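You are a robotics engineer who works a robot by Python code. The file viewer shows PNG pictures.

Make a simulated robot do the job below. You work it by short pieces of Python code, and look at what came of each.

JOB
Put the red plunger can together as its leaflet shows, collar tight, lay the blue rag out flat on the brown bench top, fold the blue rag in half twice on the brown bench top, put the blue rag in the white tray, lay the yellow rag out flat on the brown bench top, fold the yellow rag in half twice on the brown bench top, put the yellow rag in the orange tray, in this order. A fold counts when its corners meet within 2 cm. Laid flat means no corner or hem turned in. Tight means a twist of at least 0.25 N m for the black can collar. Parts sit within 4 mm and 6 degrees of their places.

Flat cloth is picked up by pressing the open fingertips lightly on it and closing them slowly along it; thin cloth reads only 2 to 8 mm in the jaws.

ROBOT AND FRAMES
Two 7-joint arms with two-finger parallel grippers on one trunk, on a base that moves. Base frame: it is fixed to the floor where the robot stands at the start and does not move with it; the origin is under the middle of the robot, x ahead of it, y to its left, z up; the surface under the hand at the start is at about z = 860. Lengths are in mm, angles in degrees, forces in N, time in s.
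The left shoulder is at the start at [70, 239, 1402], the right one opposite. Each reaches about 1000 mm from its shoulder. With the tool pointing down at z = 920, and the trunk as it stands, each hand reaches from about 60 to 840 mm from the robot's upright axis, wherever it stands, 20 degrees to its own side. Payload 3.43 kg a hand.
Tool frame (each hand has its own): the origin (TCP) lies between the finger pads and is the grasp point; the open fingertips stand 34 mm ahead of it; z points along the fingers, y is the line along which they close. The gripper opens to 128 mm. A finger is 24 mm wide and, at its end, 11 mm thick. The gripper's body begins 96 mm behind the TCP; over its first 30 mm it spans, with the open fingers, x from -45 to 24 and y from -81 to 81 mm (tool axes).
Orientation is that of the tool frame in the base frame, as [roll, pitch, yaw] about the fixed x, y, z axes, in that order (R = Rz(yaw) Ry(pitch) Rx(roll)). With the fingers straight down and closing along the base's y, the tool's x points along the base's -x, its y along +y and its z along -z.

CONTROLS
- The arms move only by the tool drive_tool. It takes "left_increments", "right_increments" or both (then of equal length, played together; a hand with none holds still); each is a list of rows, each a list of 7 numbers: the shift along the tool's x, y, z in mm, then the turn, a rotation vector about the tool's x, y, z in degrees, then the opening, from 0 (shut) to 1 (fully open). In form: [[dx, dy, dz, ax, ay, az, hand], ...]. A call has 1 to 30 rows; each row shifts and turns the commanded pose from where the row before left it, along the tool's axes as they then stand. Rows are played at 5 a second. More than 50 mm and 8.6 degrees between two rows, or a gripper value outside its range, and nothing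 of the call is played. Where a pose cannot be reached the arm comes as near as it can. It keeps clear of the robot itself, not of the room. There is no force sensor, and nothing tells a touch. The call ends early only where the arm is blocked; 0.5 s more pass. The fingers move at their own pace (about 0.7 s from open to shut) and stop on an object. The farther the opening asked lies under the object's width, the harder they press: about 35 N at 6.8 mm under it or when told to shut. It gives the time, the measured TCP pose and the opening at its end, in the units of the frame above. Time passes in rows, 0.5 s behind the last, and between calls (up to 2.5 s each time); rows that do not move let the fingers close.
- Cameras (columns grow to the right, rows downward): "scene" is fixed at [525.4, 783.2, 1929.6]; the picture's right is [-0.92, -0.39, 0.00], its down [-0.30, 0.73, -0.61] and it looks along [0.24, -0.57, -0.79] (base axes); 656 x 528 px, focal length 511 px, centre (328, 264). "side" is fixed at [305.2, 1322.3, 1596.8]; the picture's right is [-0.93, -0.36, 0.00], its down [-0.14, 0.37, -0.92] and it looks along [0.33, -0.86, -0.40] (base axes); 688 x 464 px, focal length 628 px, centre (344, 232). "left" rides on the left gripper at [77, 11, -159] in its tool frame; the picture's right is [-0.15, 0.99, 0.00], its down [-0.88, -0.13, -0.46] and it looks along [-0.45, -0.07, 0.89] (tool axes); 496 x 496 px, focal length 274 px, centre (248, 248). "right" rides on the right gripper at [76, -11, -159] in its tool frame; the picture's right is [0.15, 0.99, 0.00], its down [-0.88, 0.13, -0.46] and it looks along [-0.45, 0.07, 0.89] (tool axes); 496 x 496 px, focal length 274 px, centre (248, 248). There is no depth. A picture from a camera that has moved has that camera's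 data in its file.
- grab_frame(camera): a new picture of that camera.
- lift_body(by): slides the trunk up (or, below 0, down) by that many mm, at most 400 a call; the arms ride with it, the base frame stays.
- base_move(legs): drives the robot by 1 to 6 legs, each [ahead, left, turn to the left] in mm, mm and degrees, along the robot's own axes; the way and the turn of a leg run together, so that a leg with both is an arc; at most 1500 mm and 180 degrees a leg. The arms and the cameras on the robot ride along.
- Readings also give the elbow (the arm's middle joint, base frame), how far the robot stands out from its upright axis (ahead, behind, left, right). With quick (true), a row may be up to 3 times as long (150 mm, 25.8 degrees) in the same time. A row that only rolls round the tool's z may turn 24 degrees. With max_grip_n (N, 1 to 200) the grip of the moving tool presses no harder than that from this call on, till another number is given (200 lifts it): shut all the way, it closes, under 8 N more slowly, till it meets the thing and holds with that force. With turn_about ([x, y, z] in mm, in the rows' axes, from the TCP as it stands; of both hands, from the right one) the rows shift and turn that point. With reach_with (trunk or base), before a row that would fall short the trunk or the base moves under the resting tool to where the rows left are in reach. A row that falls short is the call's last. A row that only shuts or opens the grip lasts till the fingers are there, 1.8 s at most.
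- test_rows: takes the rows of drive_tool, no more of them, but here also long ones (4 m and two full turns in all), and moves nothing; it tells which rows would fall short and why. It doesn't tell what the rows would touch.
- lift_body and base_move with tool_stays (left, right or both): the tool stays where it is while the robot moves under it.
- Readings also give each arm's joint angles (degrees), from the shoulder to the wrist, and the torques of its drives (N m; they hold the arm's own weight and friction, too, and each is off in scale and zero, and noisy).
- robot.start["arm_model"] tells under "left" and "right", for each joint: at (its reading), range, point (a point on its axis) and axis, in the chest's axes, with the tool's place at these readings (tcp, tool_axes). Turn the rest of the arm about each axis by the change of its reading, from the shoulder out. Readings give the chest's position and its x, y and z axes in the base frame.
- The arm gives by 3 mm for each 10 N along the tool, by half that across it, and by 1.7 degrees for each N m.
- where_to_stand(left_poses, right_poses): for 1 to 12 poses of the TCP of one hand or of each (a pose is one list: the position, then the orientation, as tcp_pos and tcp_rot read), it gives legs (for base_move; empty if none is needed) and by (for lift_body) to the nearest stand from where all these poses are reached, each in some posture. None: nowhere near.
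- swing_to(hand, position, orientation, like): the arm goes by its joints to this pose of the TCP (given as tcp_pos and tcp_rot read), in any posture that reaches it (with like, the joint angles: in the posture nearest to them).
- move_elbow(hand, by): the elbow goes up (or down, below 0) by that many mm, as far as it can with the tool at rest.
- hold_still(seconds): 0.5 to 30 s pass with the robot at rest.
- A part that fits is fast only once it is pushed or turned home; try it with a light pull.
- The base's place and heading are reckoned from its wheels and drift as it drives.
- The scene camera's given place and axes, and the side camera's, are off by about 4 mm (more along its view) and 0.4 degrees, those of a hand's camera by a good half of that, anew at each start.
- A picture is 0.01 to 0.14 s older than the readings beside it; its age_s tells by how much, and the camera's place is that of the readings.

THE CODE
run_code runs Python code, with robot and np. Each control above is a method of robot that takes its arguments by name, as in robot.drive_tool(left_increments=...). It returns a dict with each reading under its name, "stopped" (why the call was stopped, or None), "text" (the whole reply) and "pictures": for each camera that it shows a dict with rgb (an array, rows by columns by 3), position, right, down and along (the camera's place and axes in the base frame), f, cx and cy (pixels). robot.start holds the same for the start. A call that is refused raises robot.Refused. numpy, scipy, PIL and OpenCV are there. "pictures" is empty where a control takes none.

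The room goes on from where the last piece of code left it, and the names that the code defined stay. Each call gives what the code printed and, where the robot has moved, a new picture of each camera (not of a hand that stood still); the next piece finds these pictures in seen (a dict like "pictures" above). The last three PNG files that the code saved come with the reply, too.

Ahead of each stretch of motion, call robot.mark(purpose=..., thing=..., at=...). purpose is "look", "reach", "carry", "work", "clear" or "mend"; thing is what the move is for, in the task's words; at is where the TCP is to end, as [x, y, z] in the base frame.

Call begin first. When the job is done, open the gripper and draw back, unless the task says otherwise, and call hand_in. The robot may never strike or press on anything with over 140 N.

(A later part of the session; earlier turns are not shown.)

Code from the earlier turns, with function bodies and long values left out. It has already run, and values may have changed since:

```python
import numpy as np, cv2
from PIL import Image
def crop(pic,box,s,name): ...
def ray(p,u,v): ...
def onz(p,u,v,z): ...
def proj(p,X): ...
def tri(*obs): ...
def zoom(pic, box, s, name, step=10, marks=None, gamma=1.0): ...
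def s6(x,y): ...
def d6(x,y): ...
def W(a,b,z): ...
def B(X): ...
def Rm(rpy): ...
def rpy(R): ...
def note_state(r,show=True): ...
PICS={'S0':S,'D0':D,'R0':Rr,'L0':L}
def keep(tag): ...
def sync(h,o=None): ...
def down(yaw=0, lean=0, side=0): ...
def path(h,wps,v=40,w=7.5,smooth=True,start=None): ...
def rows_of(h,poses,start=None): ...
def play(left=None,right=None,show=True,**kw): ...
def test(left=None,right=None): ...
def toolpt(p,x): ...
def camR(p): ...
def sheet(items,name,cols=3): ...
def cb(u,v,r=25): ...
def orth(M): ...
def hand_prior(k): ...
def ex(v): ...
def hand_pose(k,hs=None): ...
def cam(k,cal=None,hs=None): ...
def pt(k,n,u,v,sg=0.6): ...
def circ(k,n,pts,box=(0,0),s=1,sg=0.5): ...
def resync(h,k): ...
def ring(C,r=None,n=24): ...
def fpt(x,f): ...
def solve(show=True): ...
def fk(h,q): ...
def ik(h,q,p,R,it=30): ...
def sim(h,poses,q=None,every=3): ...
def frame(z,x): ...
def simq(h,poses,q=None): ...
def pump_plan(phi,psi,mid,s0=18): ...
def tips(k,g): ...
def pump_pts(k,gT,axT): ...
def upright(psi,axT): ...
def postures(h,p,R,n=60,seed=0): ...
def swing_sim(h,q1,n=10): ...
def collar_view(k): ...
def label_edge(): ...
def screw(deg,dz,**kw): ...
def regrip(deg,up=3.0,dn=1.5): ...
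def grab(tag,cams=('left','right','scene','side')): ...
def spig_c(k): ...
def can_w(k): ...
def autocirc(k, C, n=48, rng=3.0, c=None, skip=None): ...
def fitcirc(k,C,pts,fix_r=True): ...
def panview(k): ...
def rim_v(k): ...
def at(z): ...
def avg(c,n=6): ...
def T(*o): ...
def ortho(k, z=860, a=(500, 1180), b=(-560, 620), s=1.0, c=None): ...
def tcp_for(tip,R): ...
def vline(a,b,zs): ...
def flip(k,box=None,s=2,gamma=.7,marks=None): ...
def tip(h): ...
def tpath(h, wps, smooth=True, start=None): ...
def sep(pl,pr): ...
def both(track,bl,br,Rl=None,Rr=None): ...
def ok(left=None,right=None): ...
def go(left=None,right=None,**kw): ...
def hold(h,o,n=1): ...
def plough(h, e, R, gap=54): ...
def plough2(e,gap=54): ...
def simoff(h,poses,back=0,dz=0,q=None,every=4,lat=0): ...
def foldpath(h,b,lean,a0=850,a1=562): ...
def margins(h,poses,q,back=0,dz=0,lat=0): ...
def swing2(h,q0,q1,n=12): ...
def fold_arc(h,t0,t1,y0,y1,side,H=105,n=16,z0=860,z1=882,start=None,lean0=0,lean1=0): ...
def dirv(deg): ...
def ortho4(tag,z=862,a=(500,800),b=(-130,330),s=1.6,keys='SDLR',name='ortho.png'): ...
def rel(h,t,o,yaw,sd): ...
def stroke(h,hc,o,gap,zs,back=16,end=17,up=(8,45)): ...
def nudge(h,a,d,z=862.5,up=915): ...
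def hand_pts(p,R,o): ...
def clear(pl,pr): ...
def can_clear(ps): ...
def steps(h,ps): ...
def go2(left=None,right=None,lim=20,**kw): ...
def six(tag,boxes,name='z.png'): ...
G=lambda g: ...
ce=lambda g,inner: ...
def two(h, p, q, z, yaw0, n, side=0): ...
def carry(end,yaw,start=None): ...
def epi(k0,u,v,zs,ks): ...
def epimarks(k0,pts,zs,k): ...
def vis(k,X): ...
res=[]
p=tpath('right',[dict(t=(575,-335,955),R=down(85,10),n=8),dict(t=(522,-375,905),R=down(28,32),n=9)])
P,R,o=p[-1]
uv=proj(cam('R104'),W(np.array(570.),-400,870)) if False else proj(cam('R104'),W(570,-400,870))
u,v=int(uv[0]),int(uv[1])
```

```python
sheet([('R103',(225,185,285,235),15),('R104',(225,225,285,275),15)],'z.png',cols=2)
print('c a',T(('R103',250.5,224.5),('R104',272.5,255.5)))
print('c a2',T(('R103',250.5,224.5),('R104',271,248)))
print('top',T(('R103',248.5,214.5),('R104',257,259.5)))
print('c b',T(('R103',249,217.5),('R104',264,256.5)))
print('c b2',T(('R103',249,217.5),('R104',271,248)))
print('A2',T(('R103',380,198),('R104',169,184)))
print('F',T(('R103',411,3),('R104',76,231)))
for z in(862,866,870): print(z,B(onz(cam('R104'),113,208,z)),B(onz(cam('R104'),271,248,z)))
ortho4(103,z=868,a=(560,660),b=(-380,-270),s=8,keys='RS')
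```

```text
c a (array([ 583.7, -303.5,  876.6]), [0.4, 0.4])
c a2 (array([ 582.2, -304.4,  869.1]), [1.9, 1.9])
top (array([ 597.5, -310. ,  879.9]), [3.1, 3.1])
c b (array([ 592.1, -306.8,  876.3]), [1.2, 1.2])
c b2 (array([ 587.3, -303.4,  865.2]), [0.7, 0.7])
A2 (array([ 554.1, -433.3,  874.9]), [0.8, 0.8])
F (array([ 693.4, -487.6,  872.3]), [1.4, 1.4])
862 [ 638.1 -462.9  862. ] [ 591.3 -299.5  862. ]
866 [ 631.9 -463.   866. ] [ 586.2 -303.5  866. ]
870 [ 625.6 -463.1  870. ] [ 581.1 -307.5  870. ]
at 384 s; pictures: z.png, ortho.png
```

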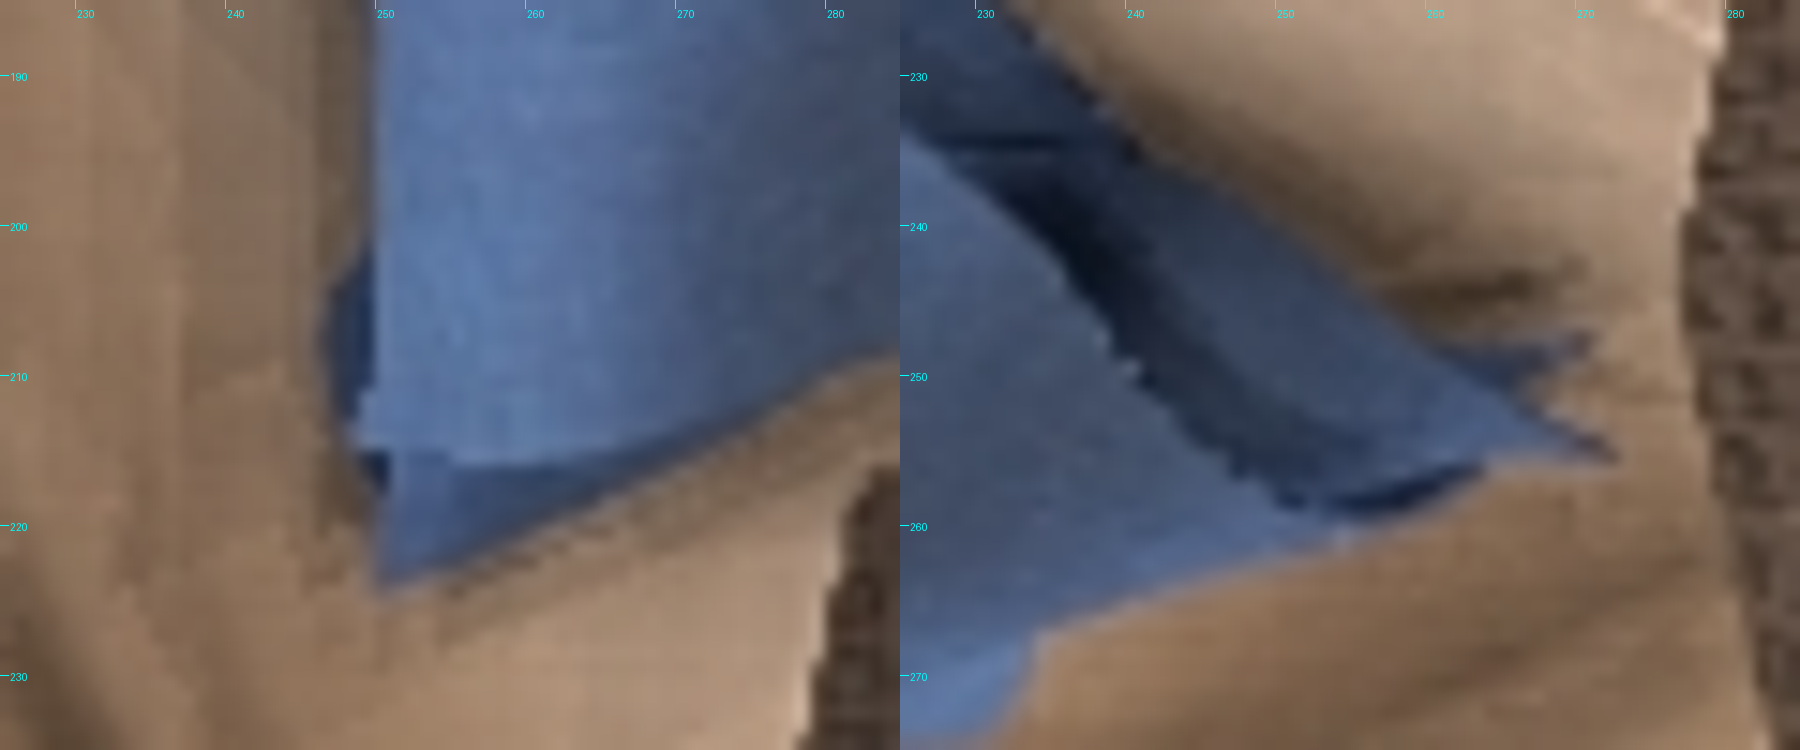

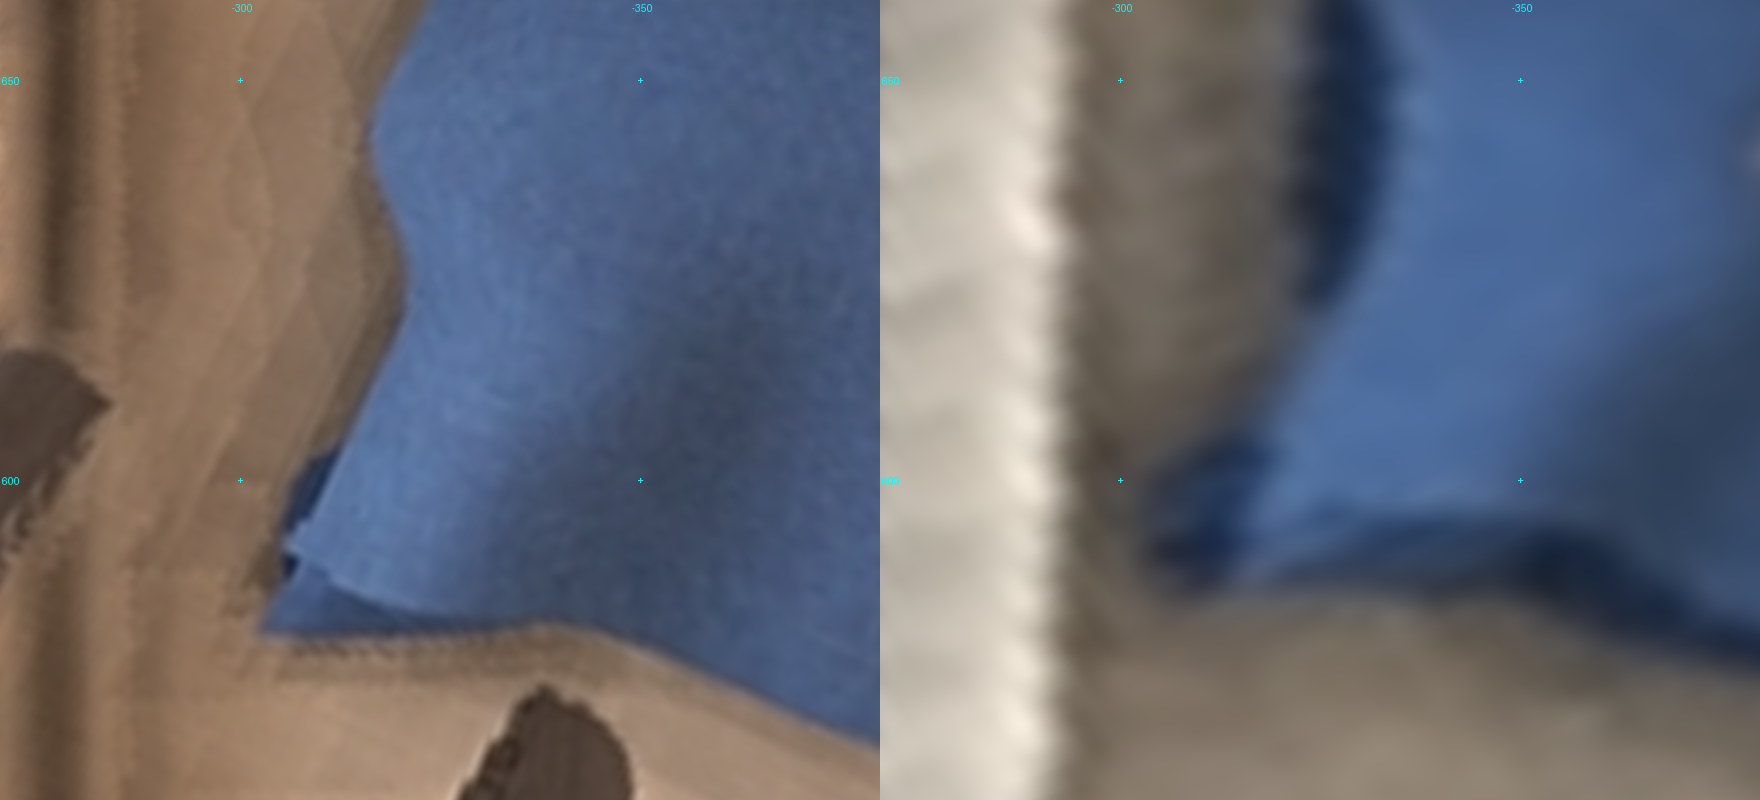

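```python
robot.mark(purpose='mend',thing='blue rag',at=list(W(599,-325,895)))
p=tpath('right',[dict(t=(560,-345,935),R=down(75,14),o=G(60),n=6),dict(t=(597,-326,915),R=down(118),o=G(68),n=6),dict(t=(599,-325,886),R=down(120),n=2)])
go2(None,p)
grab(105)
tp=tips('R105',68);tp[:,2]=864
zoom(PICS['R105'],(150,110,360,270),8,'z.png',marks=proj(cam('R105'),tp))
print(B(tp))
```

```text
clear 475 can 91 [(np.float64(14.5), np.float64(8.4))]
t 387.7 stopped None
  left [777.9, 171.0, 1045.4] bench [ 739.   297.  1045.4] [-180.0, 0.1, 40.7] gap 32.4 q [72.3, 27.5, -86.7, 113.0, 73.6, -91.4, -44.7] elb [ 675.  632. 1282.]
  right [536.6, -419.3, 920.6] bench [ 598.4 -325.   920.6] [-179.9, 0.3, -69.3] gap 67.9 q [82.4, 84.1, -123.7, 110.5, 72.2, -52.0, -87.8] elb [ 359. -436. 1370.]
  err right [-0.6  0.   0.6] [0.31 0.06 0.2 ] tq [10.51, 4.35, 6.74, 1.51, -0.05, 0.31, 0.08]
[[ 623.3 -297.4  864. ]
 [ 563.3 -332.3  864. ]
 [ 635.  -317.5  864. ]
 [ 575.  -352.4  864. ]]
at 388 s; pictures: scene, right, side, z.png
```

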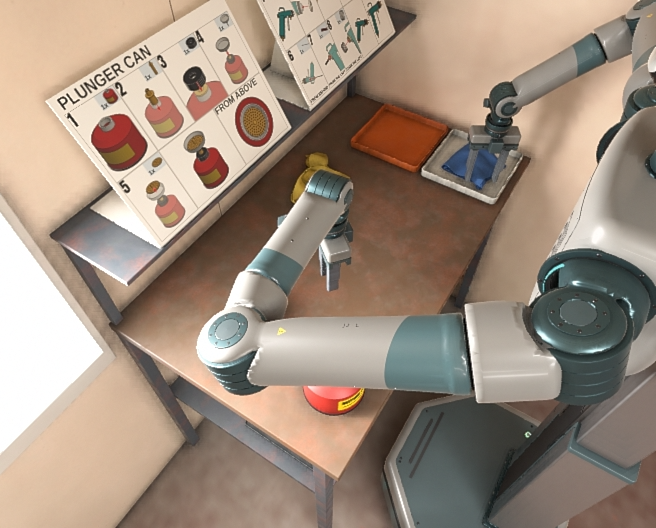

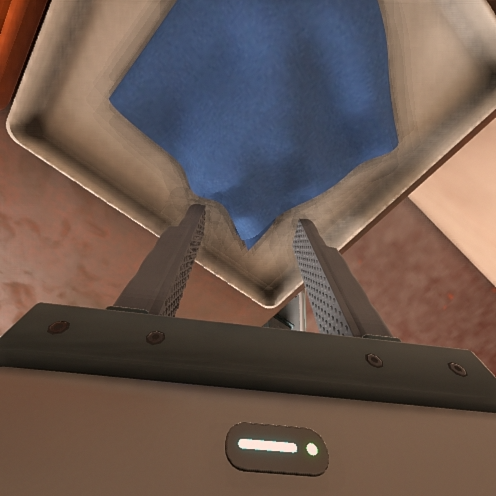

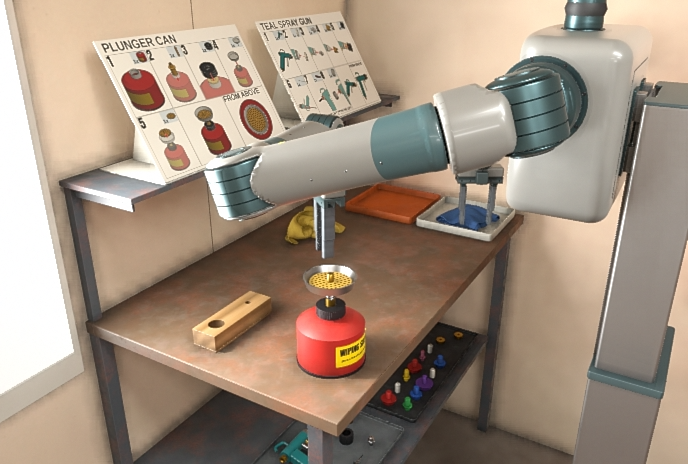

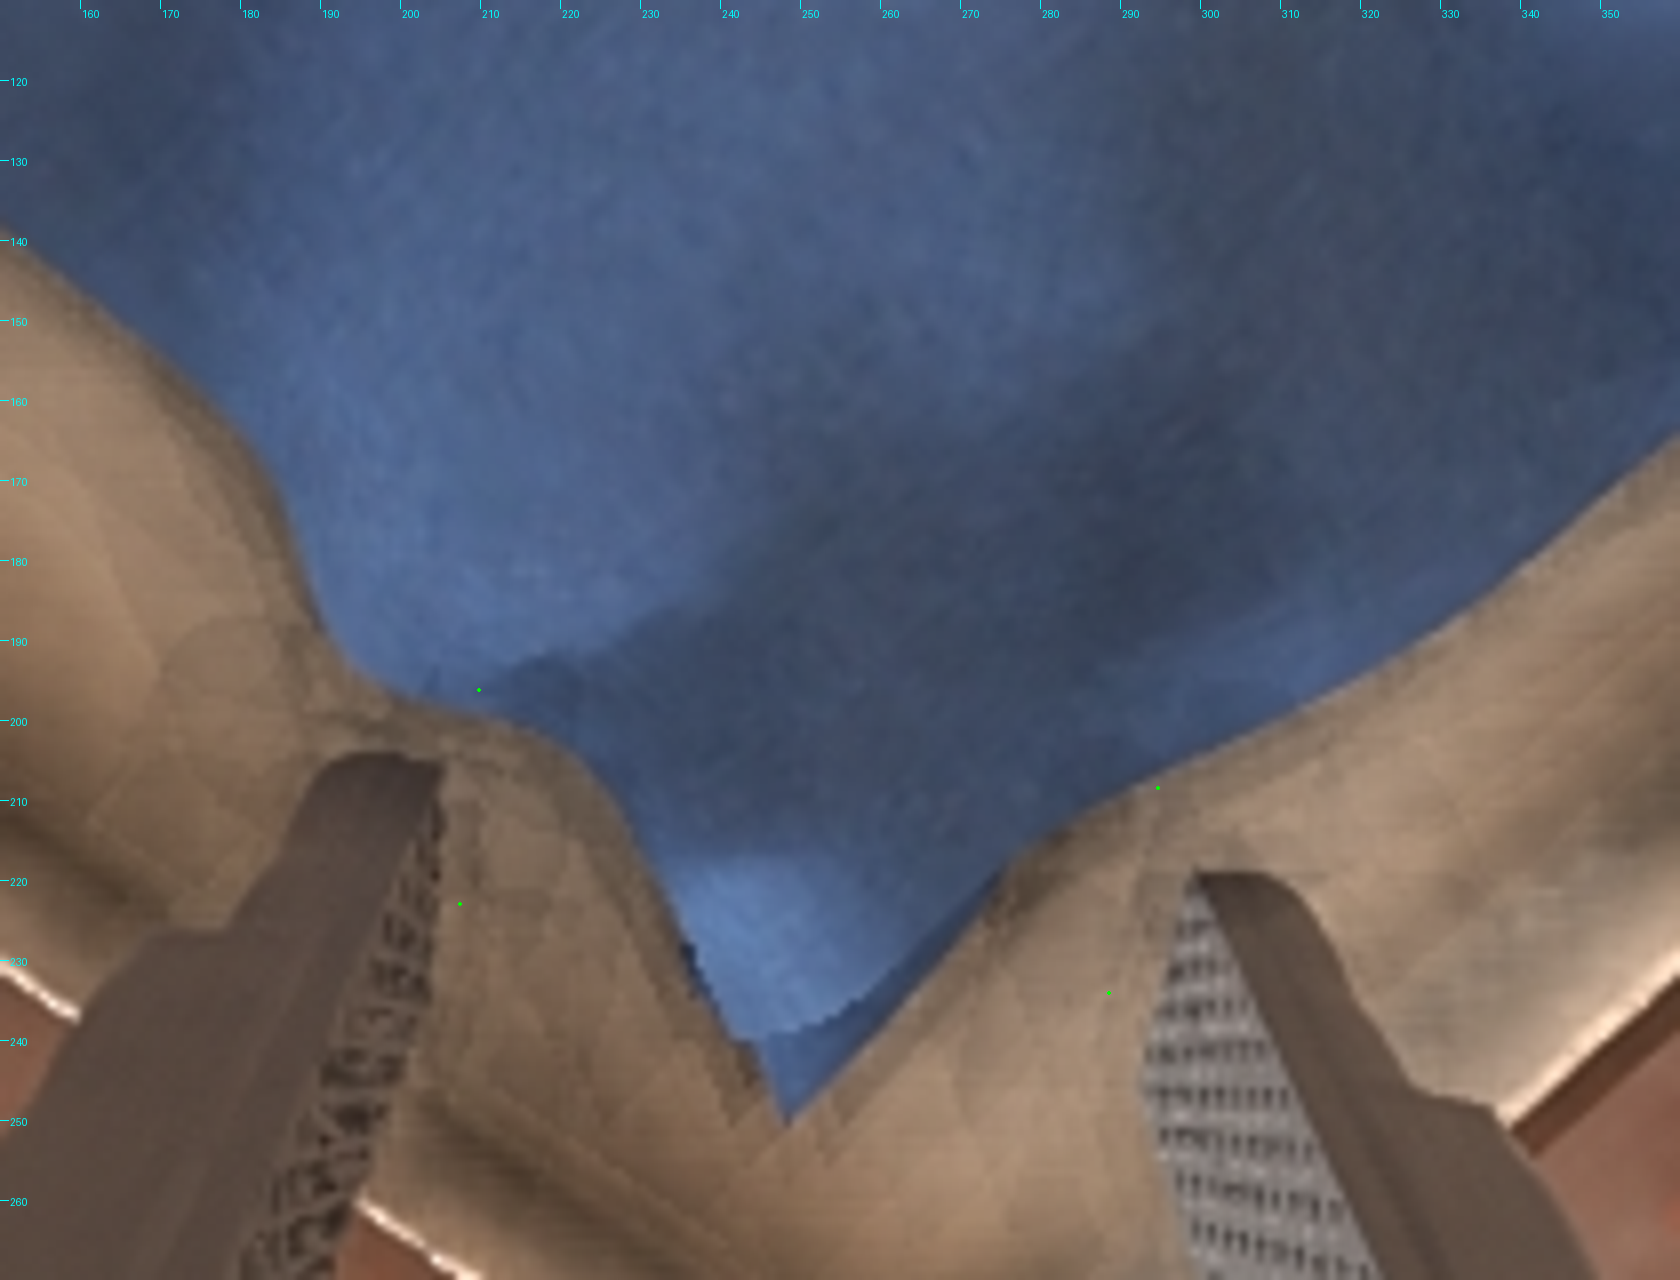

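```python
p=tpath('right',[dict(t=(598.5,-324,868),n=2),dict(t=(598.5,-324,860),n=2)])
go2(None,p)
```

```text
clear 475 can 91 [(np.float64(9.0), np.float64(0.0))]
t 389.1 stopped None
  left [777.4, 171.5, 1045.5] bench [ 738.4  297.5 1045.5] [-180.0, 0.1, 40.7] gap 32.4 q [72.4, 27.5, -86.7, 113.0, 73.6, -91.4, -44.7] elb [ 674.  633. 1282.]
  right [536.9, -417.9, 897.6] bench [ 598.5 -323.6  897.6] [180.0, 0.1, -69.4] gap 67.9 q [77.5, 81.9, -122.1, 108.2, 70.9, -48.9, -86.4] elb [ 372. -435. 1365.]
  err right [0.  0.4 3.6] [0.09 0.05 0.1 ] tq [8.15, 6.48, 4.54, 0.93, -0.23, 0.3, -0.06]
at 389 s; pictures: scene, right, side
```

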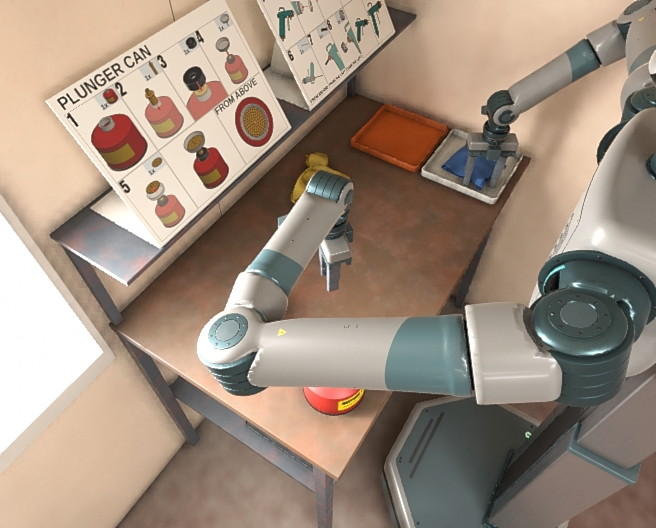

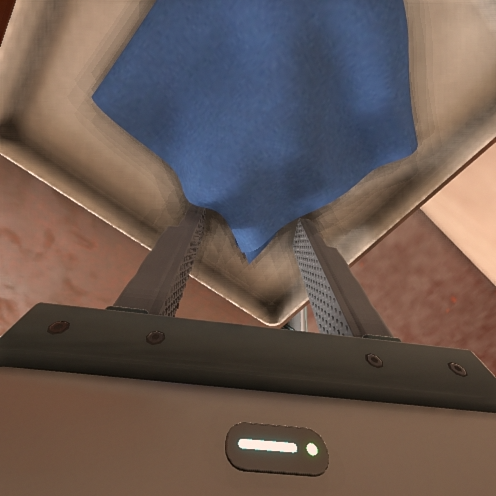

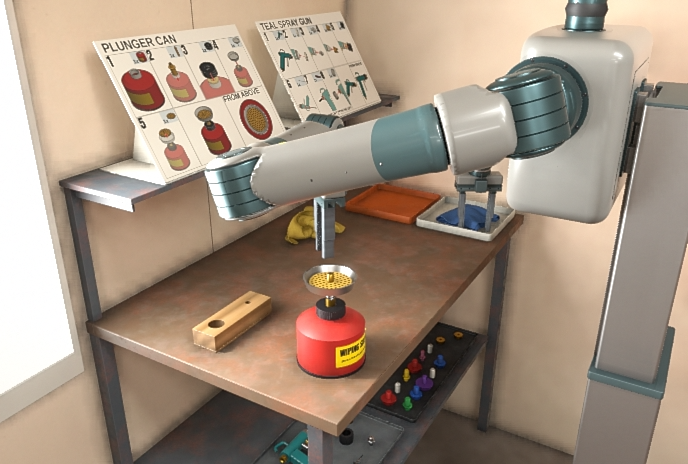

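```python
p=tpath('right',[dict(t=(598.6,-324.2,860.8),o=G(10),n=6),dict(t=(598.8,-324.4,861.2),o=0,n=2)],smooth=False)
go2(None,p)
grab(106)
sheet([('S106',(435,130,515,200),7.5),('D106',(430,185,510,240),7.5),('R106',(150,130,360,310),3)],'z.png',cols=3)
```

```text
clear 478 can 91 [(np.float64(0.2), np.float64(0.0))]
t 397.1 stopped None
  left [777.9, 171.2, 1045.8] bench [ 739.   297.2 1045.8] [-180.0, 0.1, 40.7] gap 32.4 q [72.4, 27.4, -86.6, 113.0, 73.7, -91.4, -44.7] elb [ 674.  632. 1281.]
  right [536.8, -417.5, 897.6] bench [ 598.3 -323.2  897.6] [180.0, 0.0, -69.5] gap 7.3 q [77.4, 82.0, -121.9, 108.4, 70.6, -49.0, -86.1] elb [ 372. -434. 1364.]
  err right [-0.5  1.2  2.4] [0. 0. 0.] tq [8.41, 7.32, 4.28, 0.95, -0.32, -0.01, -0.08]
at 397 s; pictures: scene, right, side, z.png
```

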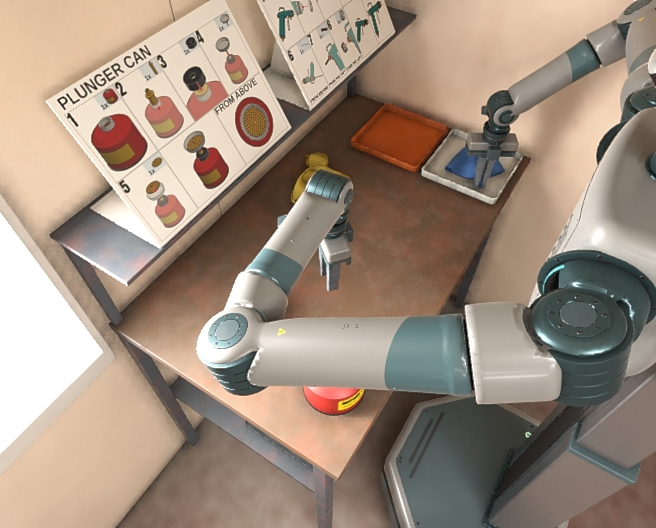

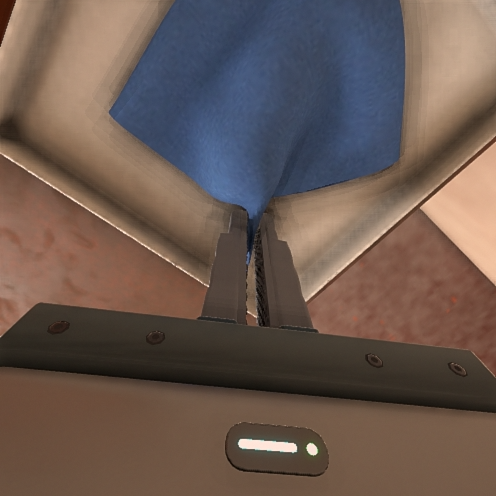

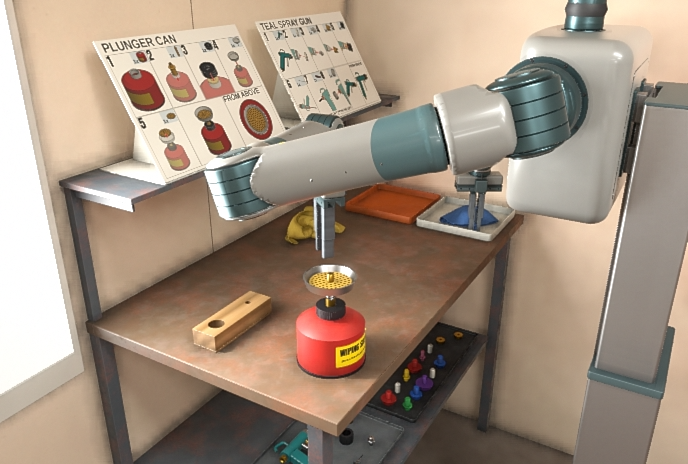

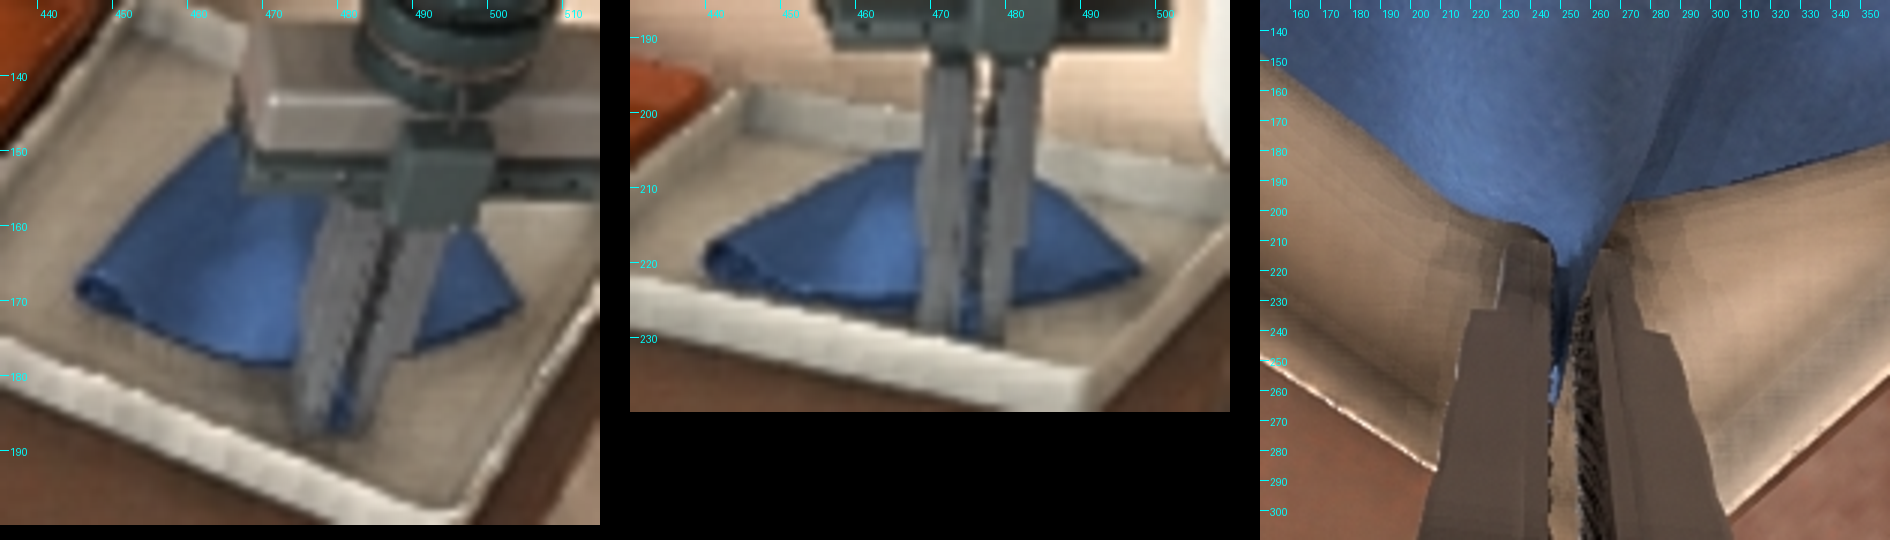

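```python
p=tpath('right',[dict(t=(598,-335,905),R=down(122),n=2),dict(t=(590,-375,965),R=down(138),n=3),dict(t=(560,-425,998),R=down(163),n=4)])
print(simq('right',p)[1:])
go2(None,p)
grab(107)
sheet([('S107',(440,100,540,200),6.2),('D107',(430,150,530,250),6.2),('R107',(100,0,400,300),2)],'z.png',cols=3)
```

```text
(np.float64(0.17871763680201203), array([81., 46., 26., 33., 81., 45., 18.]))
clear 478 can 91 [(np.float64(24.2), np.float64(6.3))]
t 399.7 stopped None
  left [778.2, 170.9, 1045.6] bench [ 739.3  297.  1045.6] [-180.0, 0.1, 40.7] gap 32.4 q [72.4, 27.5, -86.6, 112.9, 73.7, -91.4, -44.8] elb [ 674.  630. 1282.]
  right [484.1, -511.6, 1032.5] bench [ 561.9 -424.7 1032.5] [180.0, 0.4, -26.3] gap 6.4 q [84.8, 100.4, -106.7, 108.7, 83.6, -69.2, -154.2] elb [ 248. -440. 1396.]
  err right [1.9 0.3 0.5] [0.12 0.38 0.2 ] tq [4.43, 4.2, 9.32, 0.81, -0.13, 0.18, -0.1]
at 401 s; pictures: scene, right, side, z.png
```

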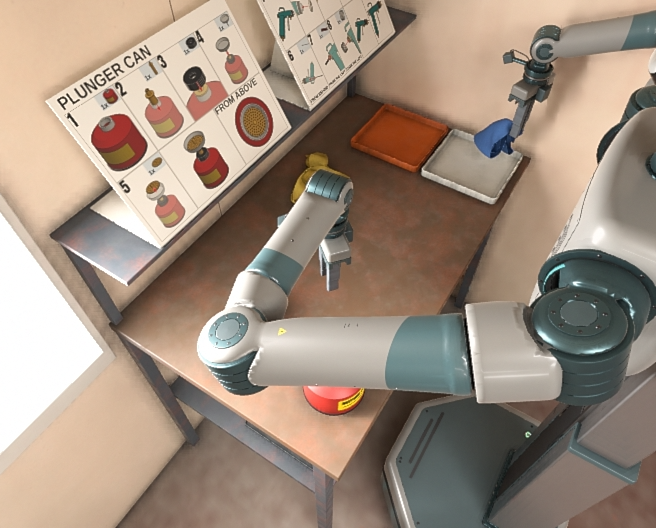

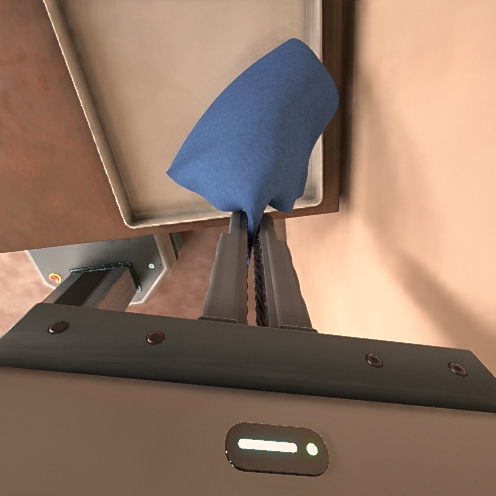

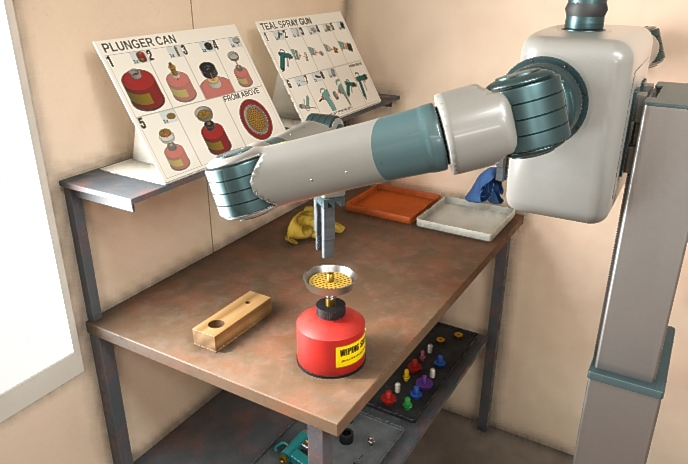

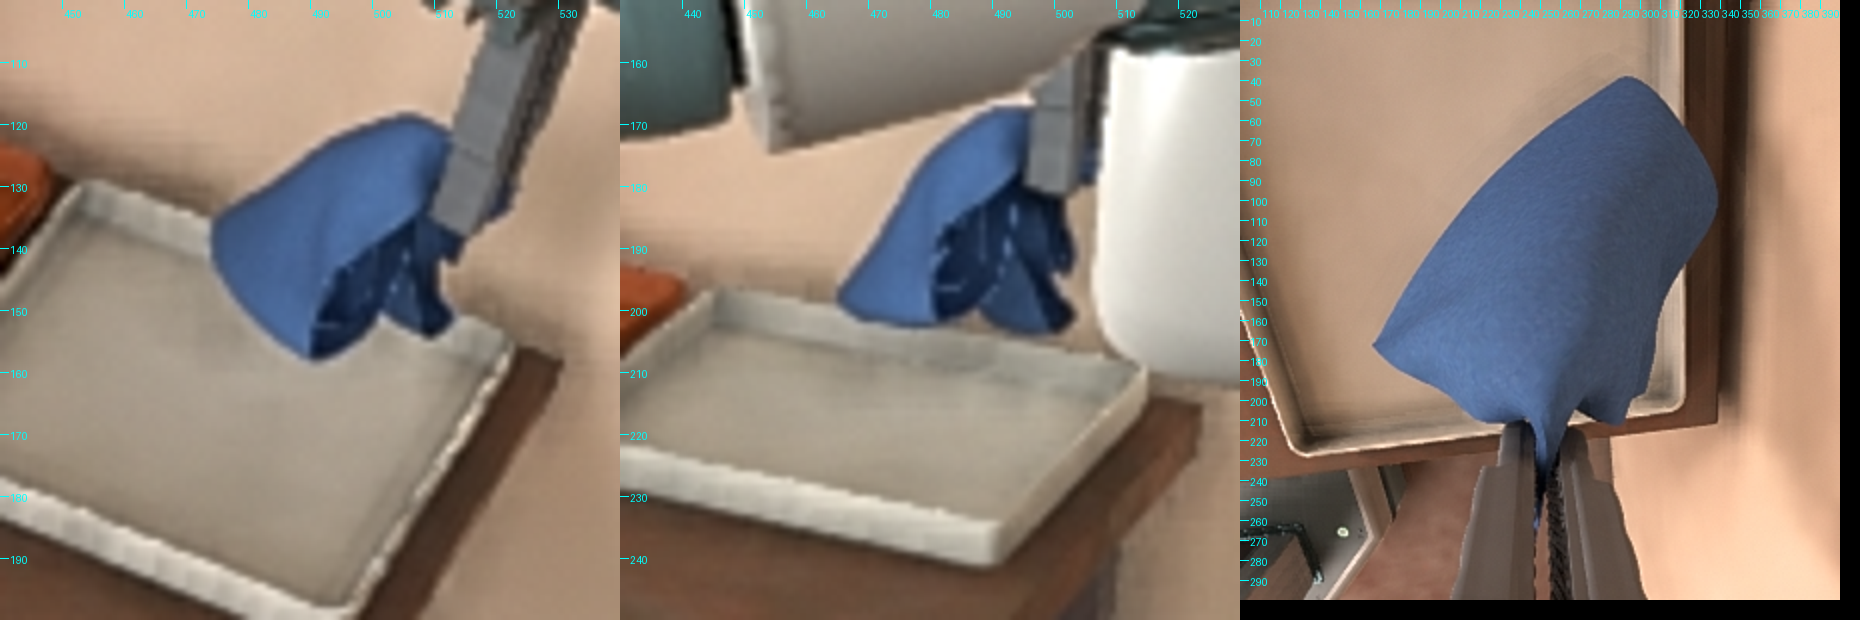

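```python
print('A1 low',T(('S107',509,154.5),('D107',499,204)))
print('A1 tip',T(('S107',513,152),('D107',503,201.5)))
print('A2',T(('S107',513.5,142.5),('D107',502,194)))
print('M',T(('S107',490,158),('D107',480.5,202.5)))
print('F',T(('S107',474,137),('D107',465,198),('R107',294,37)))
sheet([('S107',(465,110,530,170),13),('D107',(455,160,520,220),13)],'z.png',cols=2)
```

```text
A1 low (array([ 563.1, -435.8,  918.1]), [1.2, 1.2])
A1 tip (array([ 555. , -445.5,  924.4]), [0.3, 0.3])
A2 (array([ 566.1, -467.6,  939.9]), [0.6, 0.6])
M (array([ 600.8, -366.7,  938.3]), [0.5, 0.5])
F (array([ 687.2, -480.4,  900.5]), [0.8, 0.6, 0.4])
at 401 s; pictures: z.png
```

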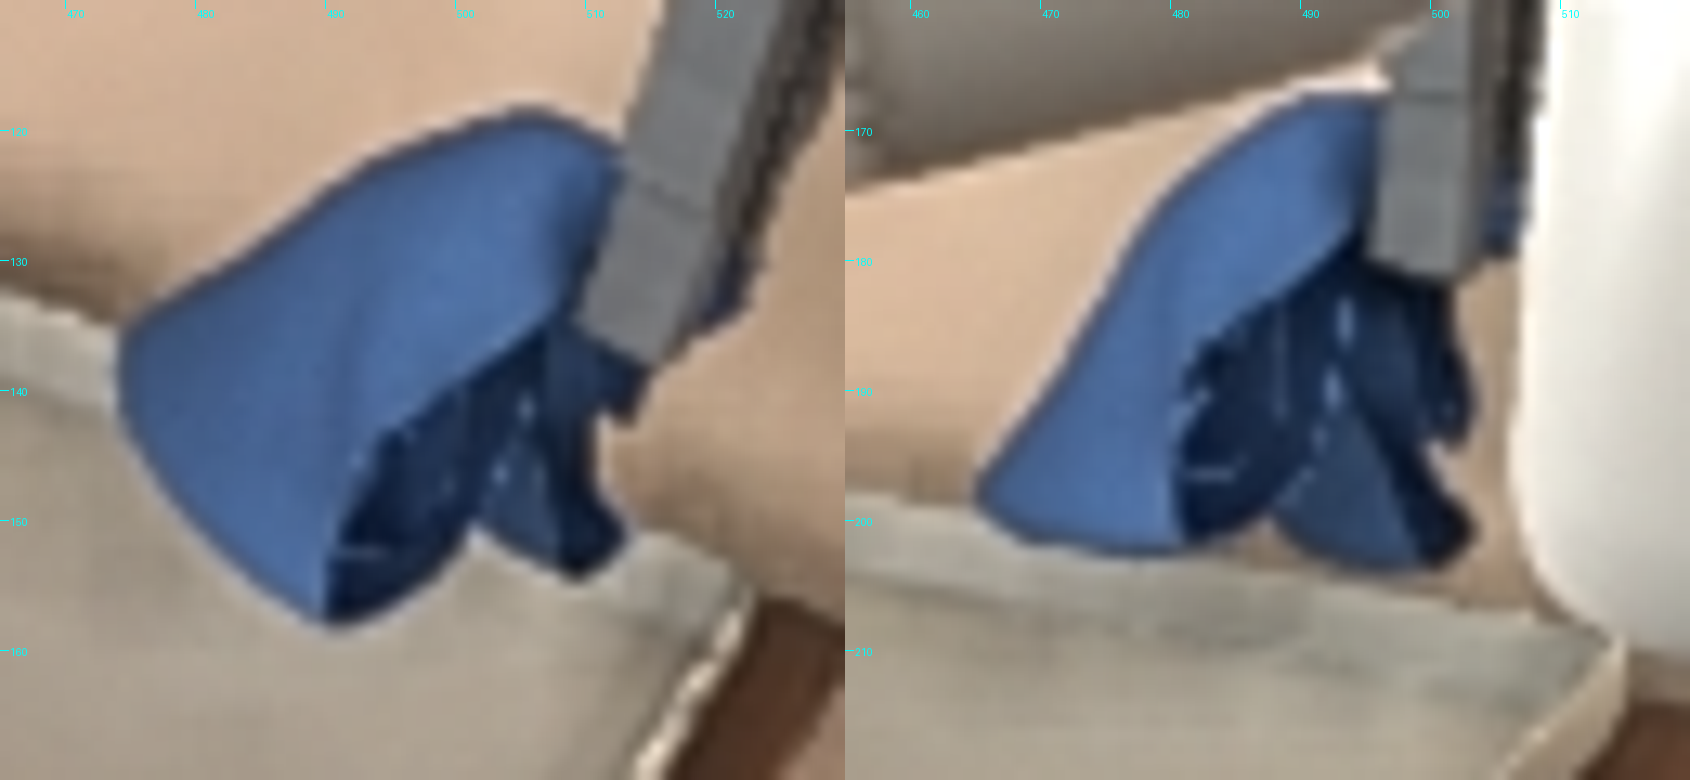

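```python
p=tpath('right',[dict(t=(558,-422,965),R=down(166),n=2),dict(t=(558,-418,942),R=down(165),n=2),dict(t=(570,-385,925),R=down(157),n=2),dict(t=(588,-352,903),R=down(148),n=2),dict(t=(600,-334,882),R=down(142),n=2),dict(t=(611,-324,867),R=down(139),n=2)])
go2(None,p)
grab(108)
sheet([('S108',(430,120,530,210),6.2),('D108',(420,170,520,250),6.2),('R108',(50,0,450,300),1.6)],'z.png',cols=3)
ortho4(108,z=872,a=(520,790),b=(-520,-260),s=3,keys='SR')
```

```text
clear 470 can 91 [(np.float64(21.8), np.float64(4.5))]
t 403.7 stopped None
  left [777.9, 170.9, 1045.7] bench [ 739.   296.9 1045.7] [-180.0, 0.1, 40.7] gap 32.4 q [72.3, 27.5, -86.7, 113.0, 73.6, -91.4, -44.7] elb [ 673.  631. 1288.]
  right [549.0, -420.7, 902.6] bench [ 610.9 -324.3  902.6] [-180.0, 0.3, -50.3] gap 6.3 q [76.4, 81.2, -119.4, 107.1, 72.4, -50.2, -106.8] elb [ 379. -430. 1364.]
  err right [-0.1 -0.3  1.6] [0.2  0.23 0.2 ] tq [10.78, 6.95, 7.13, 0.92, -0.08, 0.28, 0.04]
at 404 s; pictures: scene, right, side, z.png, ortho.png
```

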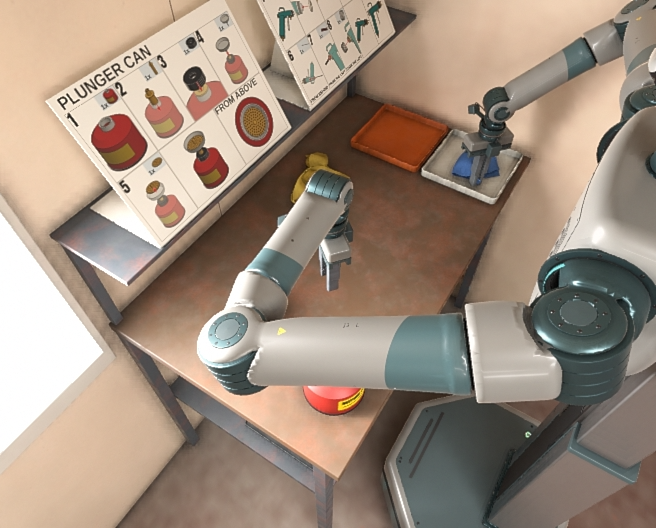

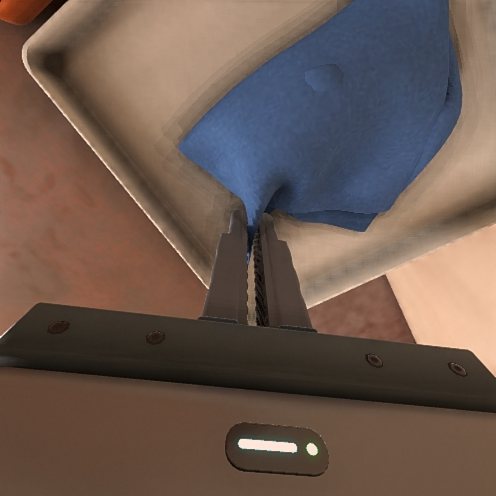

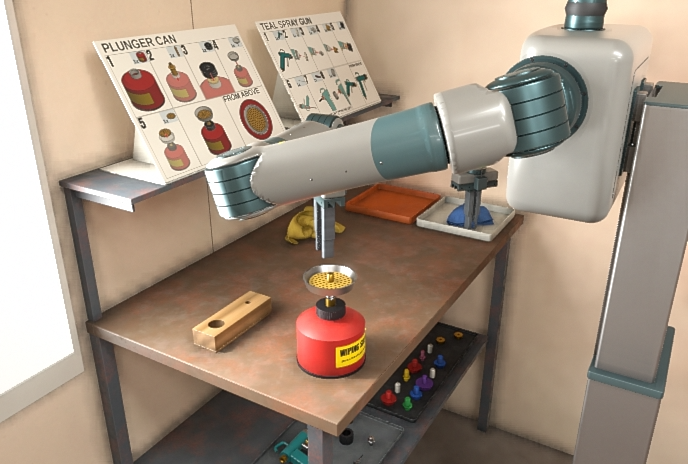

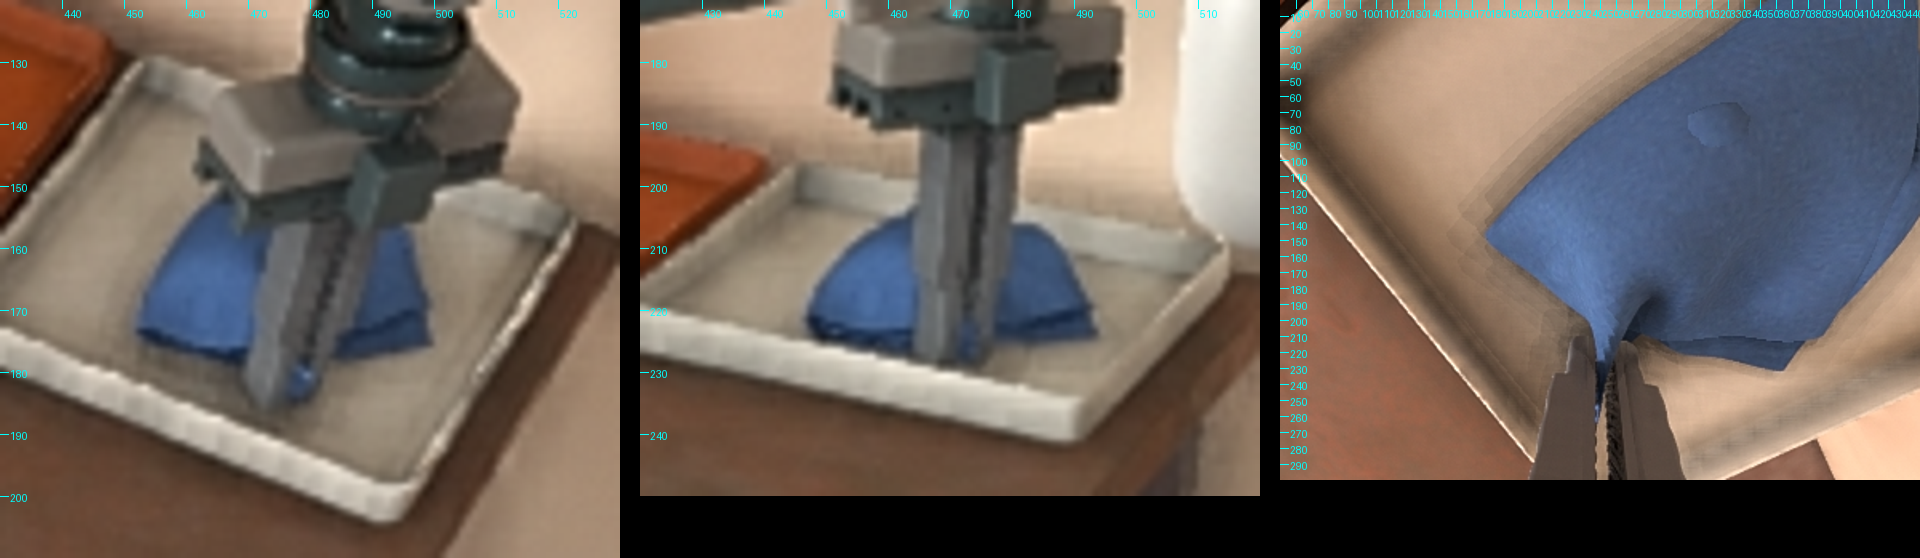

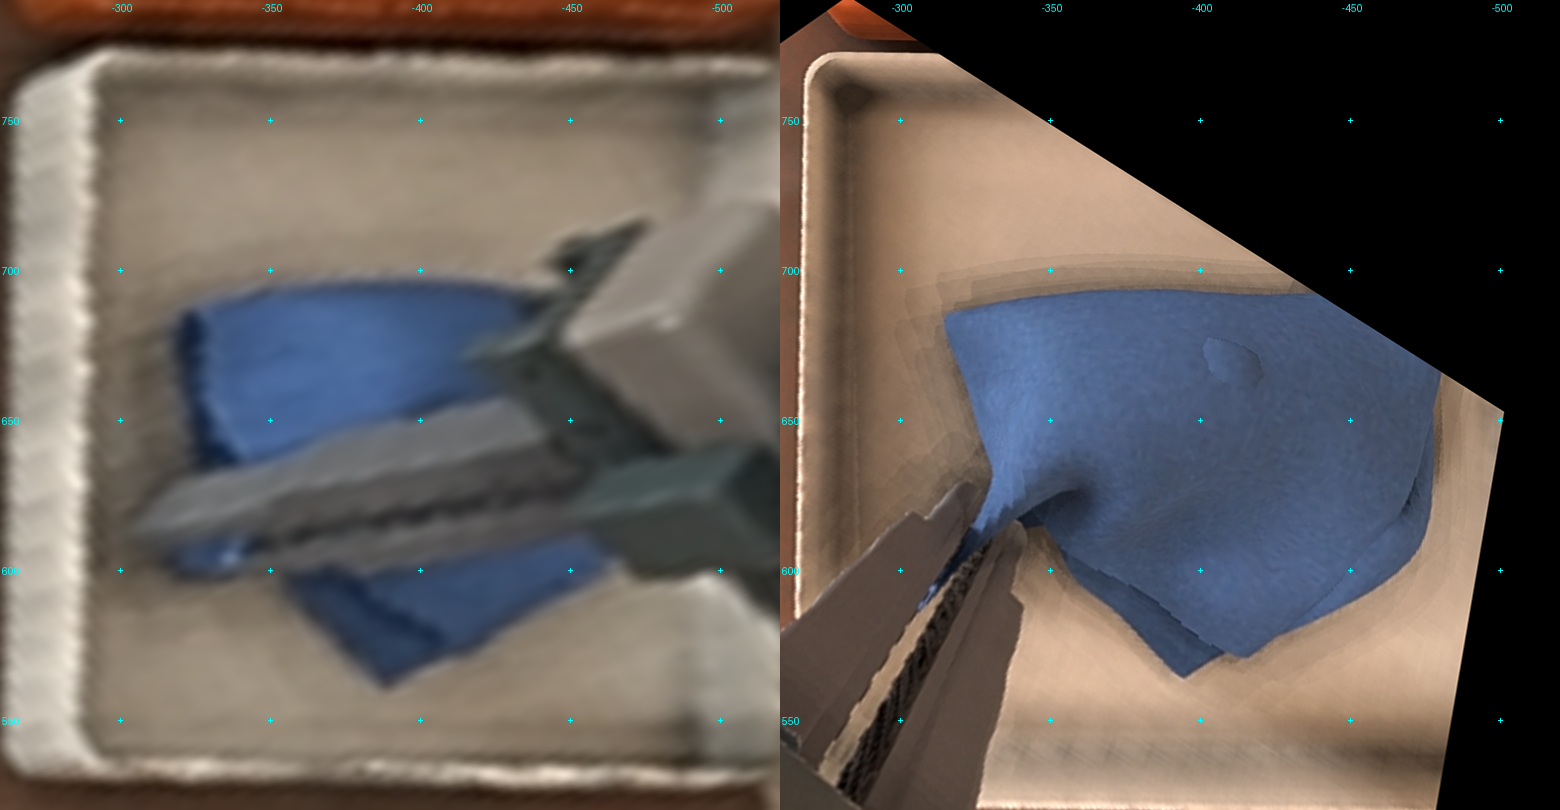

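```python
for k,pts in(('R106',[(398,162,872),(109,114,872)]),('R108',[(364,232,868),(385,210,878),(178,146,872)])):
    t=B(PICS[k]['tcp']+34*PICS[k]['Rt'][:,2])
    for u,v,z in pts:
        X=B(onz(cam(k),u,v,z));d=X-t;print(k,X,np.linalg.norm(d[:2]).round(),np.degrees(np.arctan2(d[1],d[0])).round())
p=tpath('right',[dict(t=(606,-332,900),R=down(138),n=2),dict(t=(608,-350,938),R=down(136),n=3)])
go2(None,p)
grab(109)
sheet([('S109',(430,120,530,210),6.2),('D109',(420,170,520,250),6.2),('R109',(50,0,450,300),1.6)],'z.png',cols=3)
```

```text
R106 [ 554.8 -420.6  872. ] 107.0 -114.0
R106 [ 713.  -330.5  872. ] 115.0 -4.0
R108 [ 561.6 -394.6  868. ] 86.0 -125.0
R108 [ 575.8 -411.5  878. ] 94.0 -112.0
R108 [ 685.4 -315.3  872. ] 75.0 7.0
clear 472 can 91 [(np.float64(17.2), np.float64(0.7))]
t 405.4 stopped None
  left [778.0, 170.9, 1045.7] bench [ 739.1  297.  1045.7] [-180.0, 0.1, 40.7] gap 32.4 q [72.3, 27.5, -86.7, 113.0, 73.6, -91.3, -44.7] elb [ 673.  631. 1288.]
  right [542.1, -445.1, 972.2] bench [ 608.1 -349.5  972.2] [-179.9, 0.1, -53.1] gap 6.3 q [81.6, 88.8, -113.3, 110.7, 77.6, -60.4, -111.5] elb [ 327. -442. 1381.]
  err right [0.1 0.5 0.2] [0.14 0.   0.4 ] tq [9.79, 5.84, 8.66, 1.1, -0.01, 0.13, -0.03]
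at 406 s; pictures: scene, right, side, z.png
```

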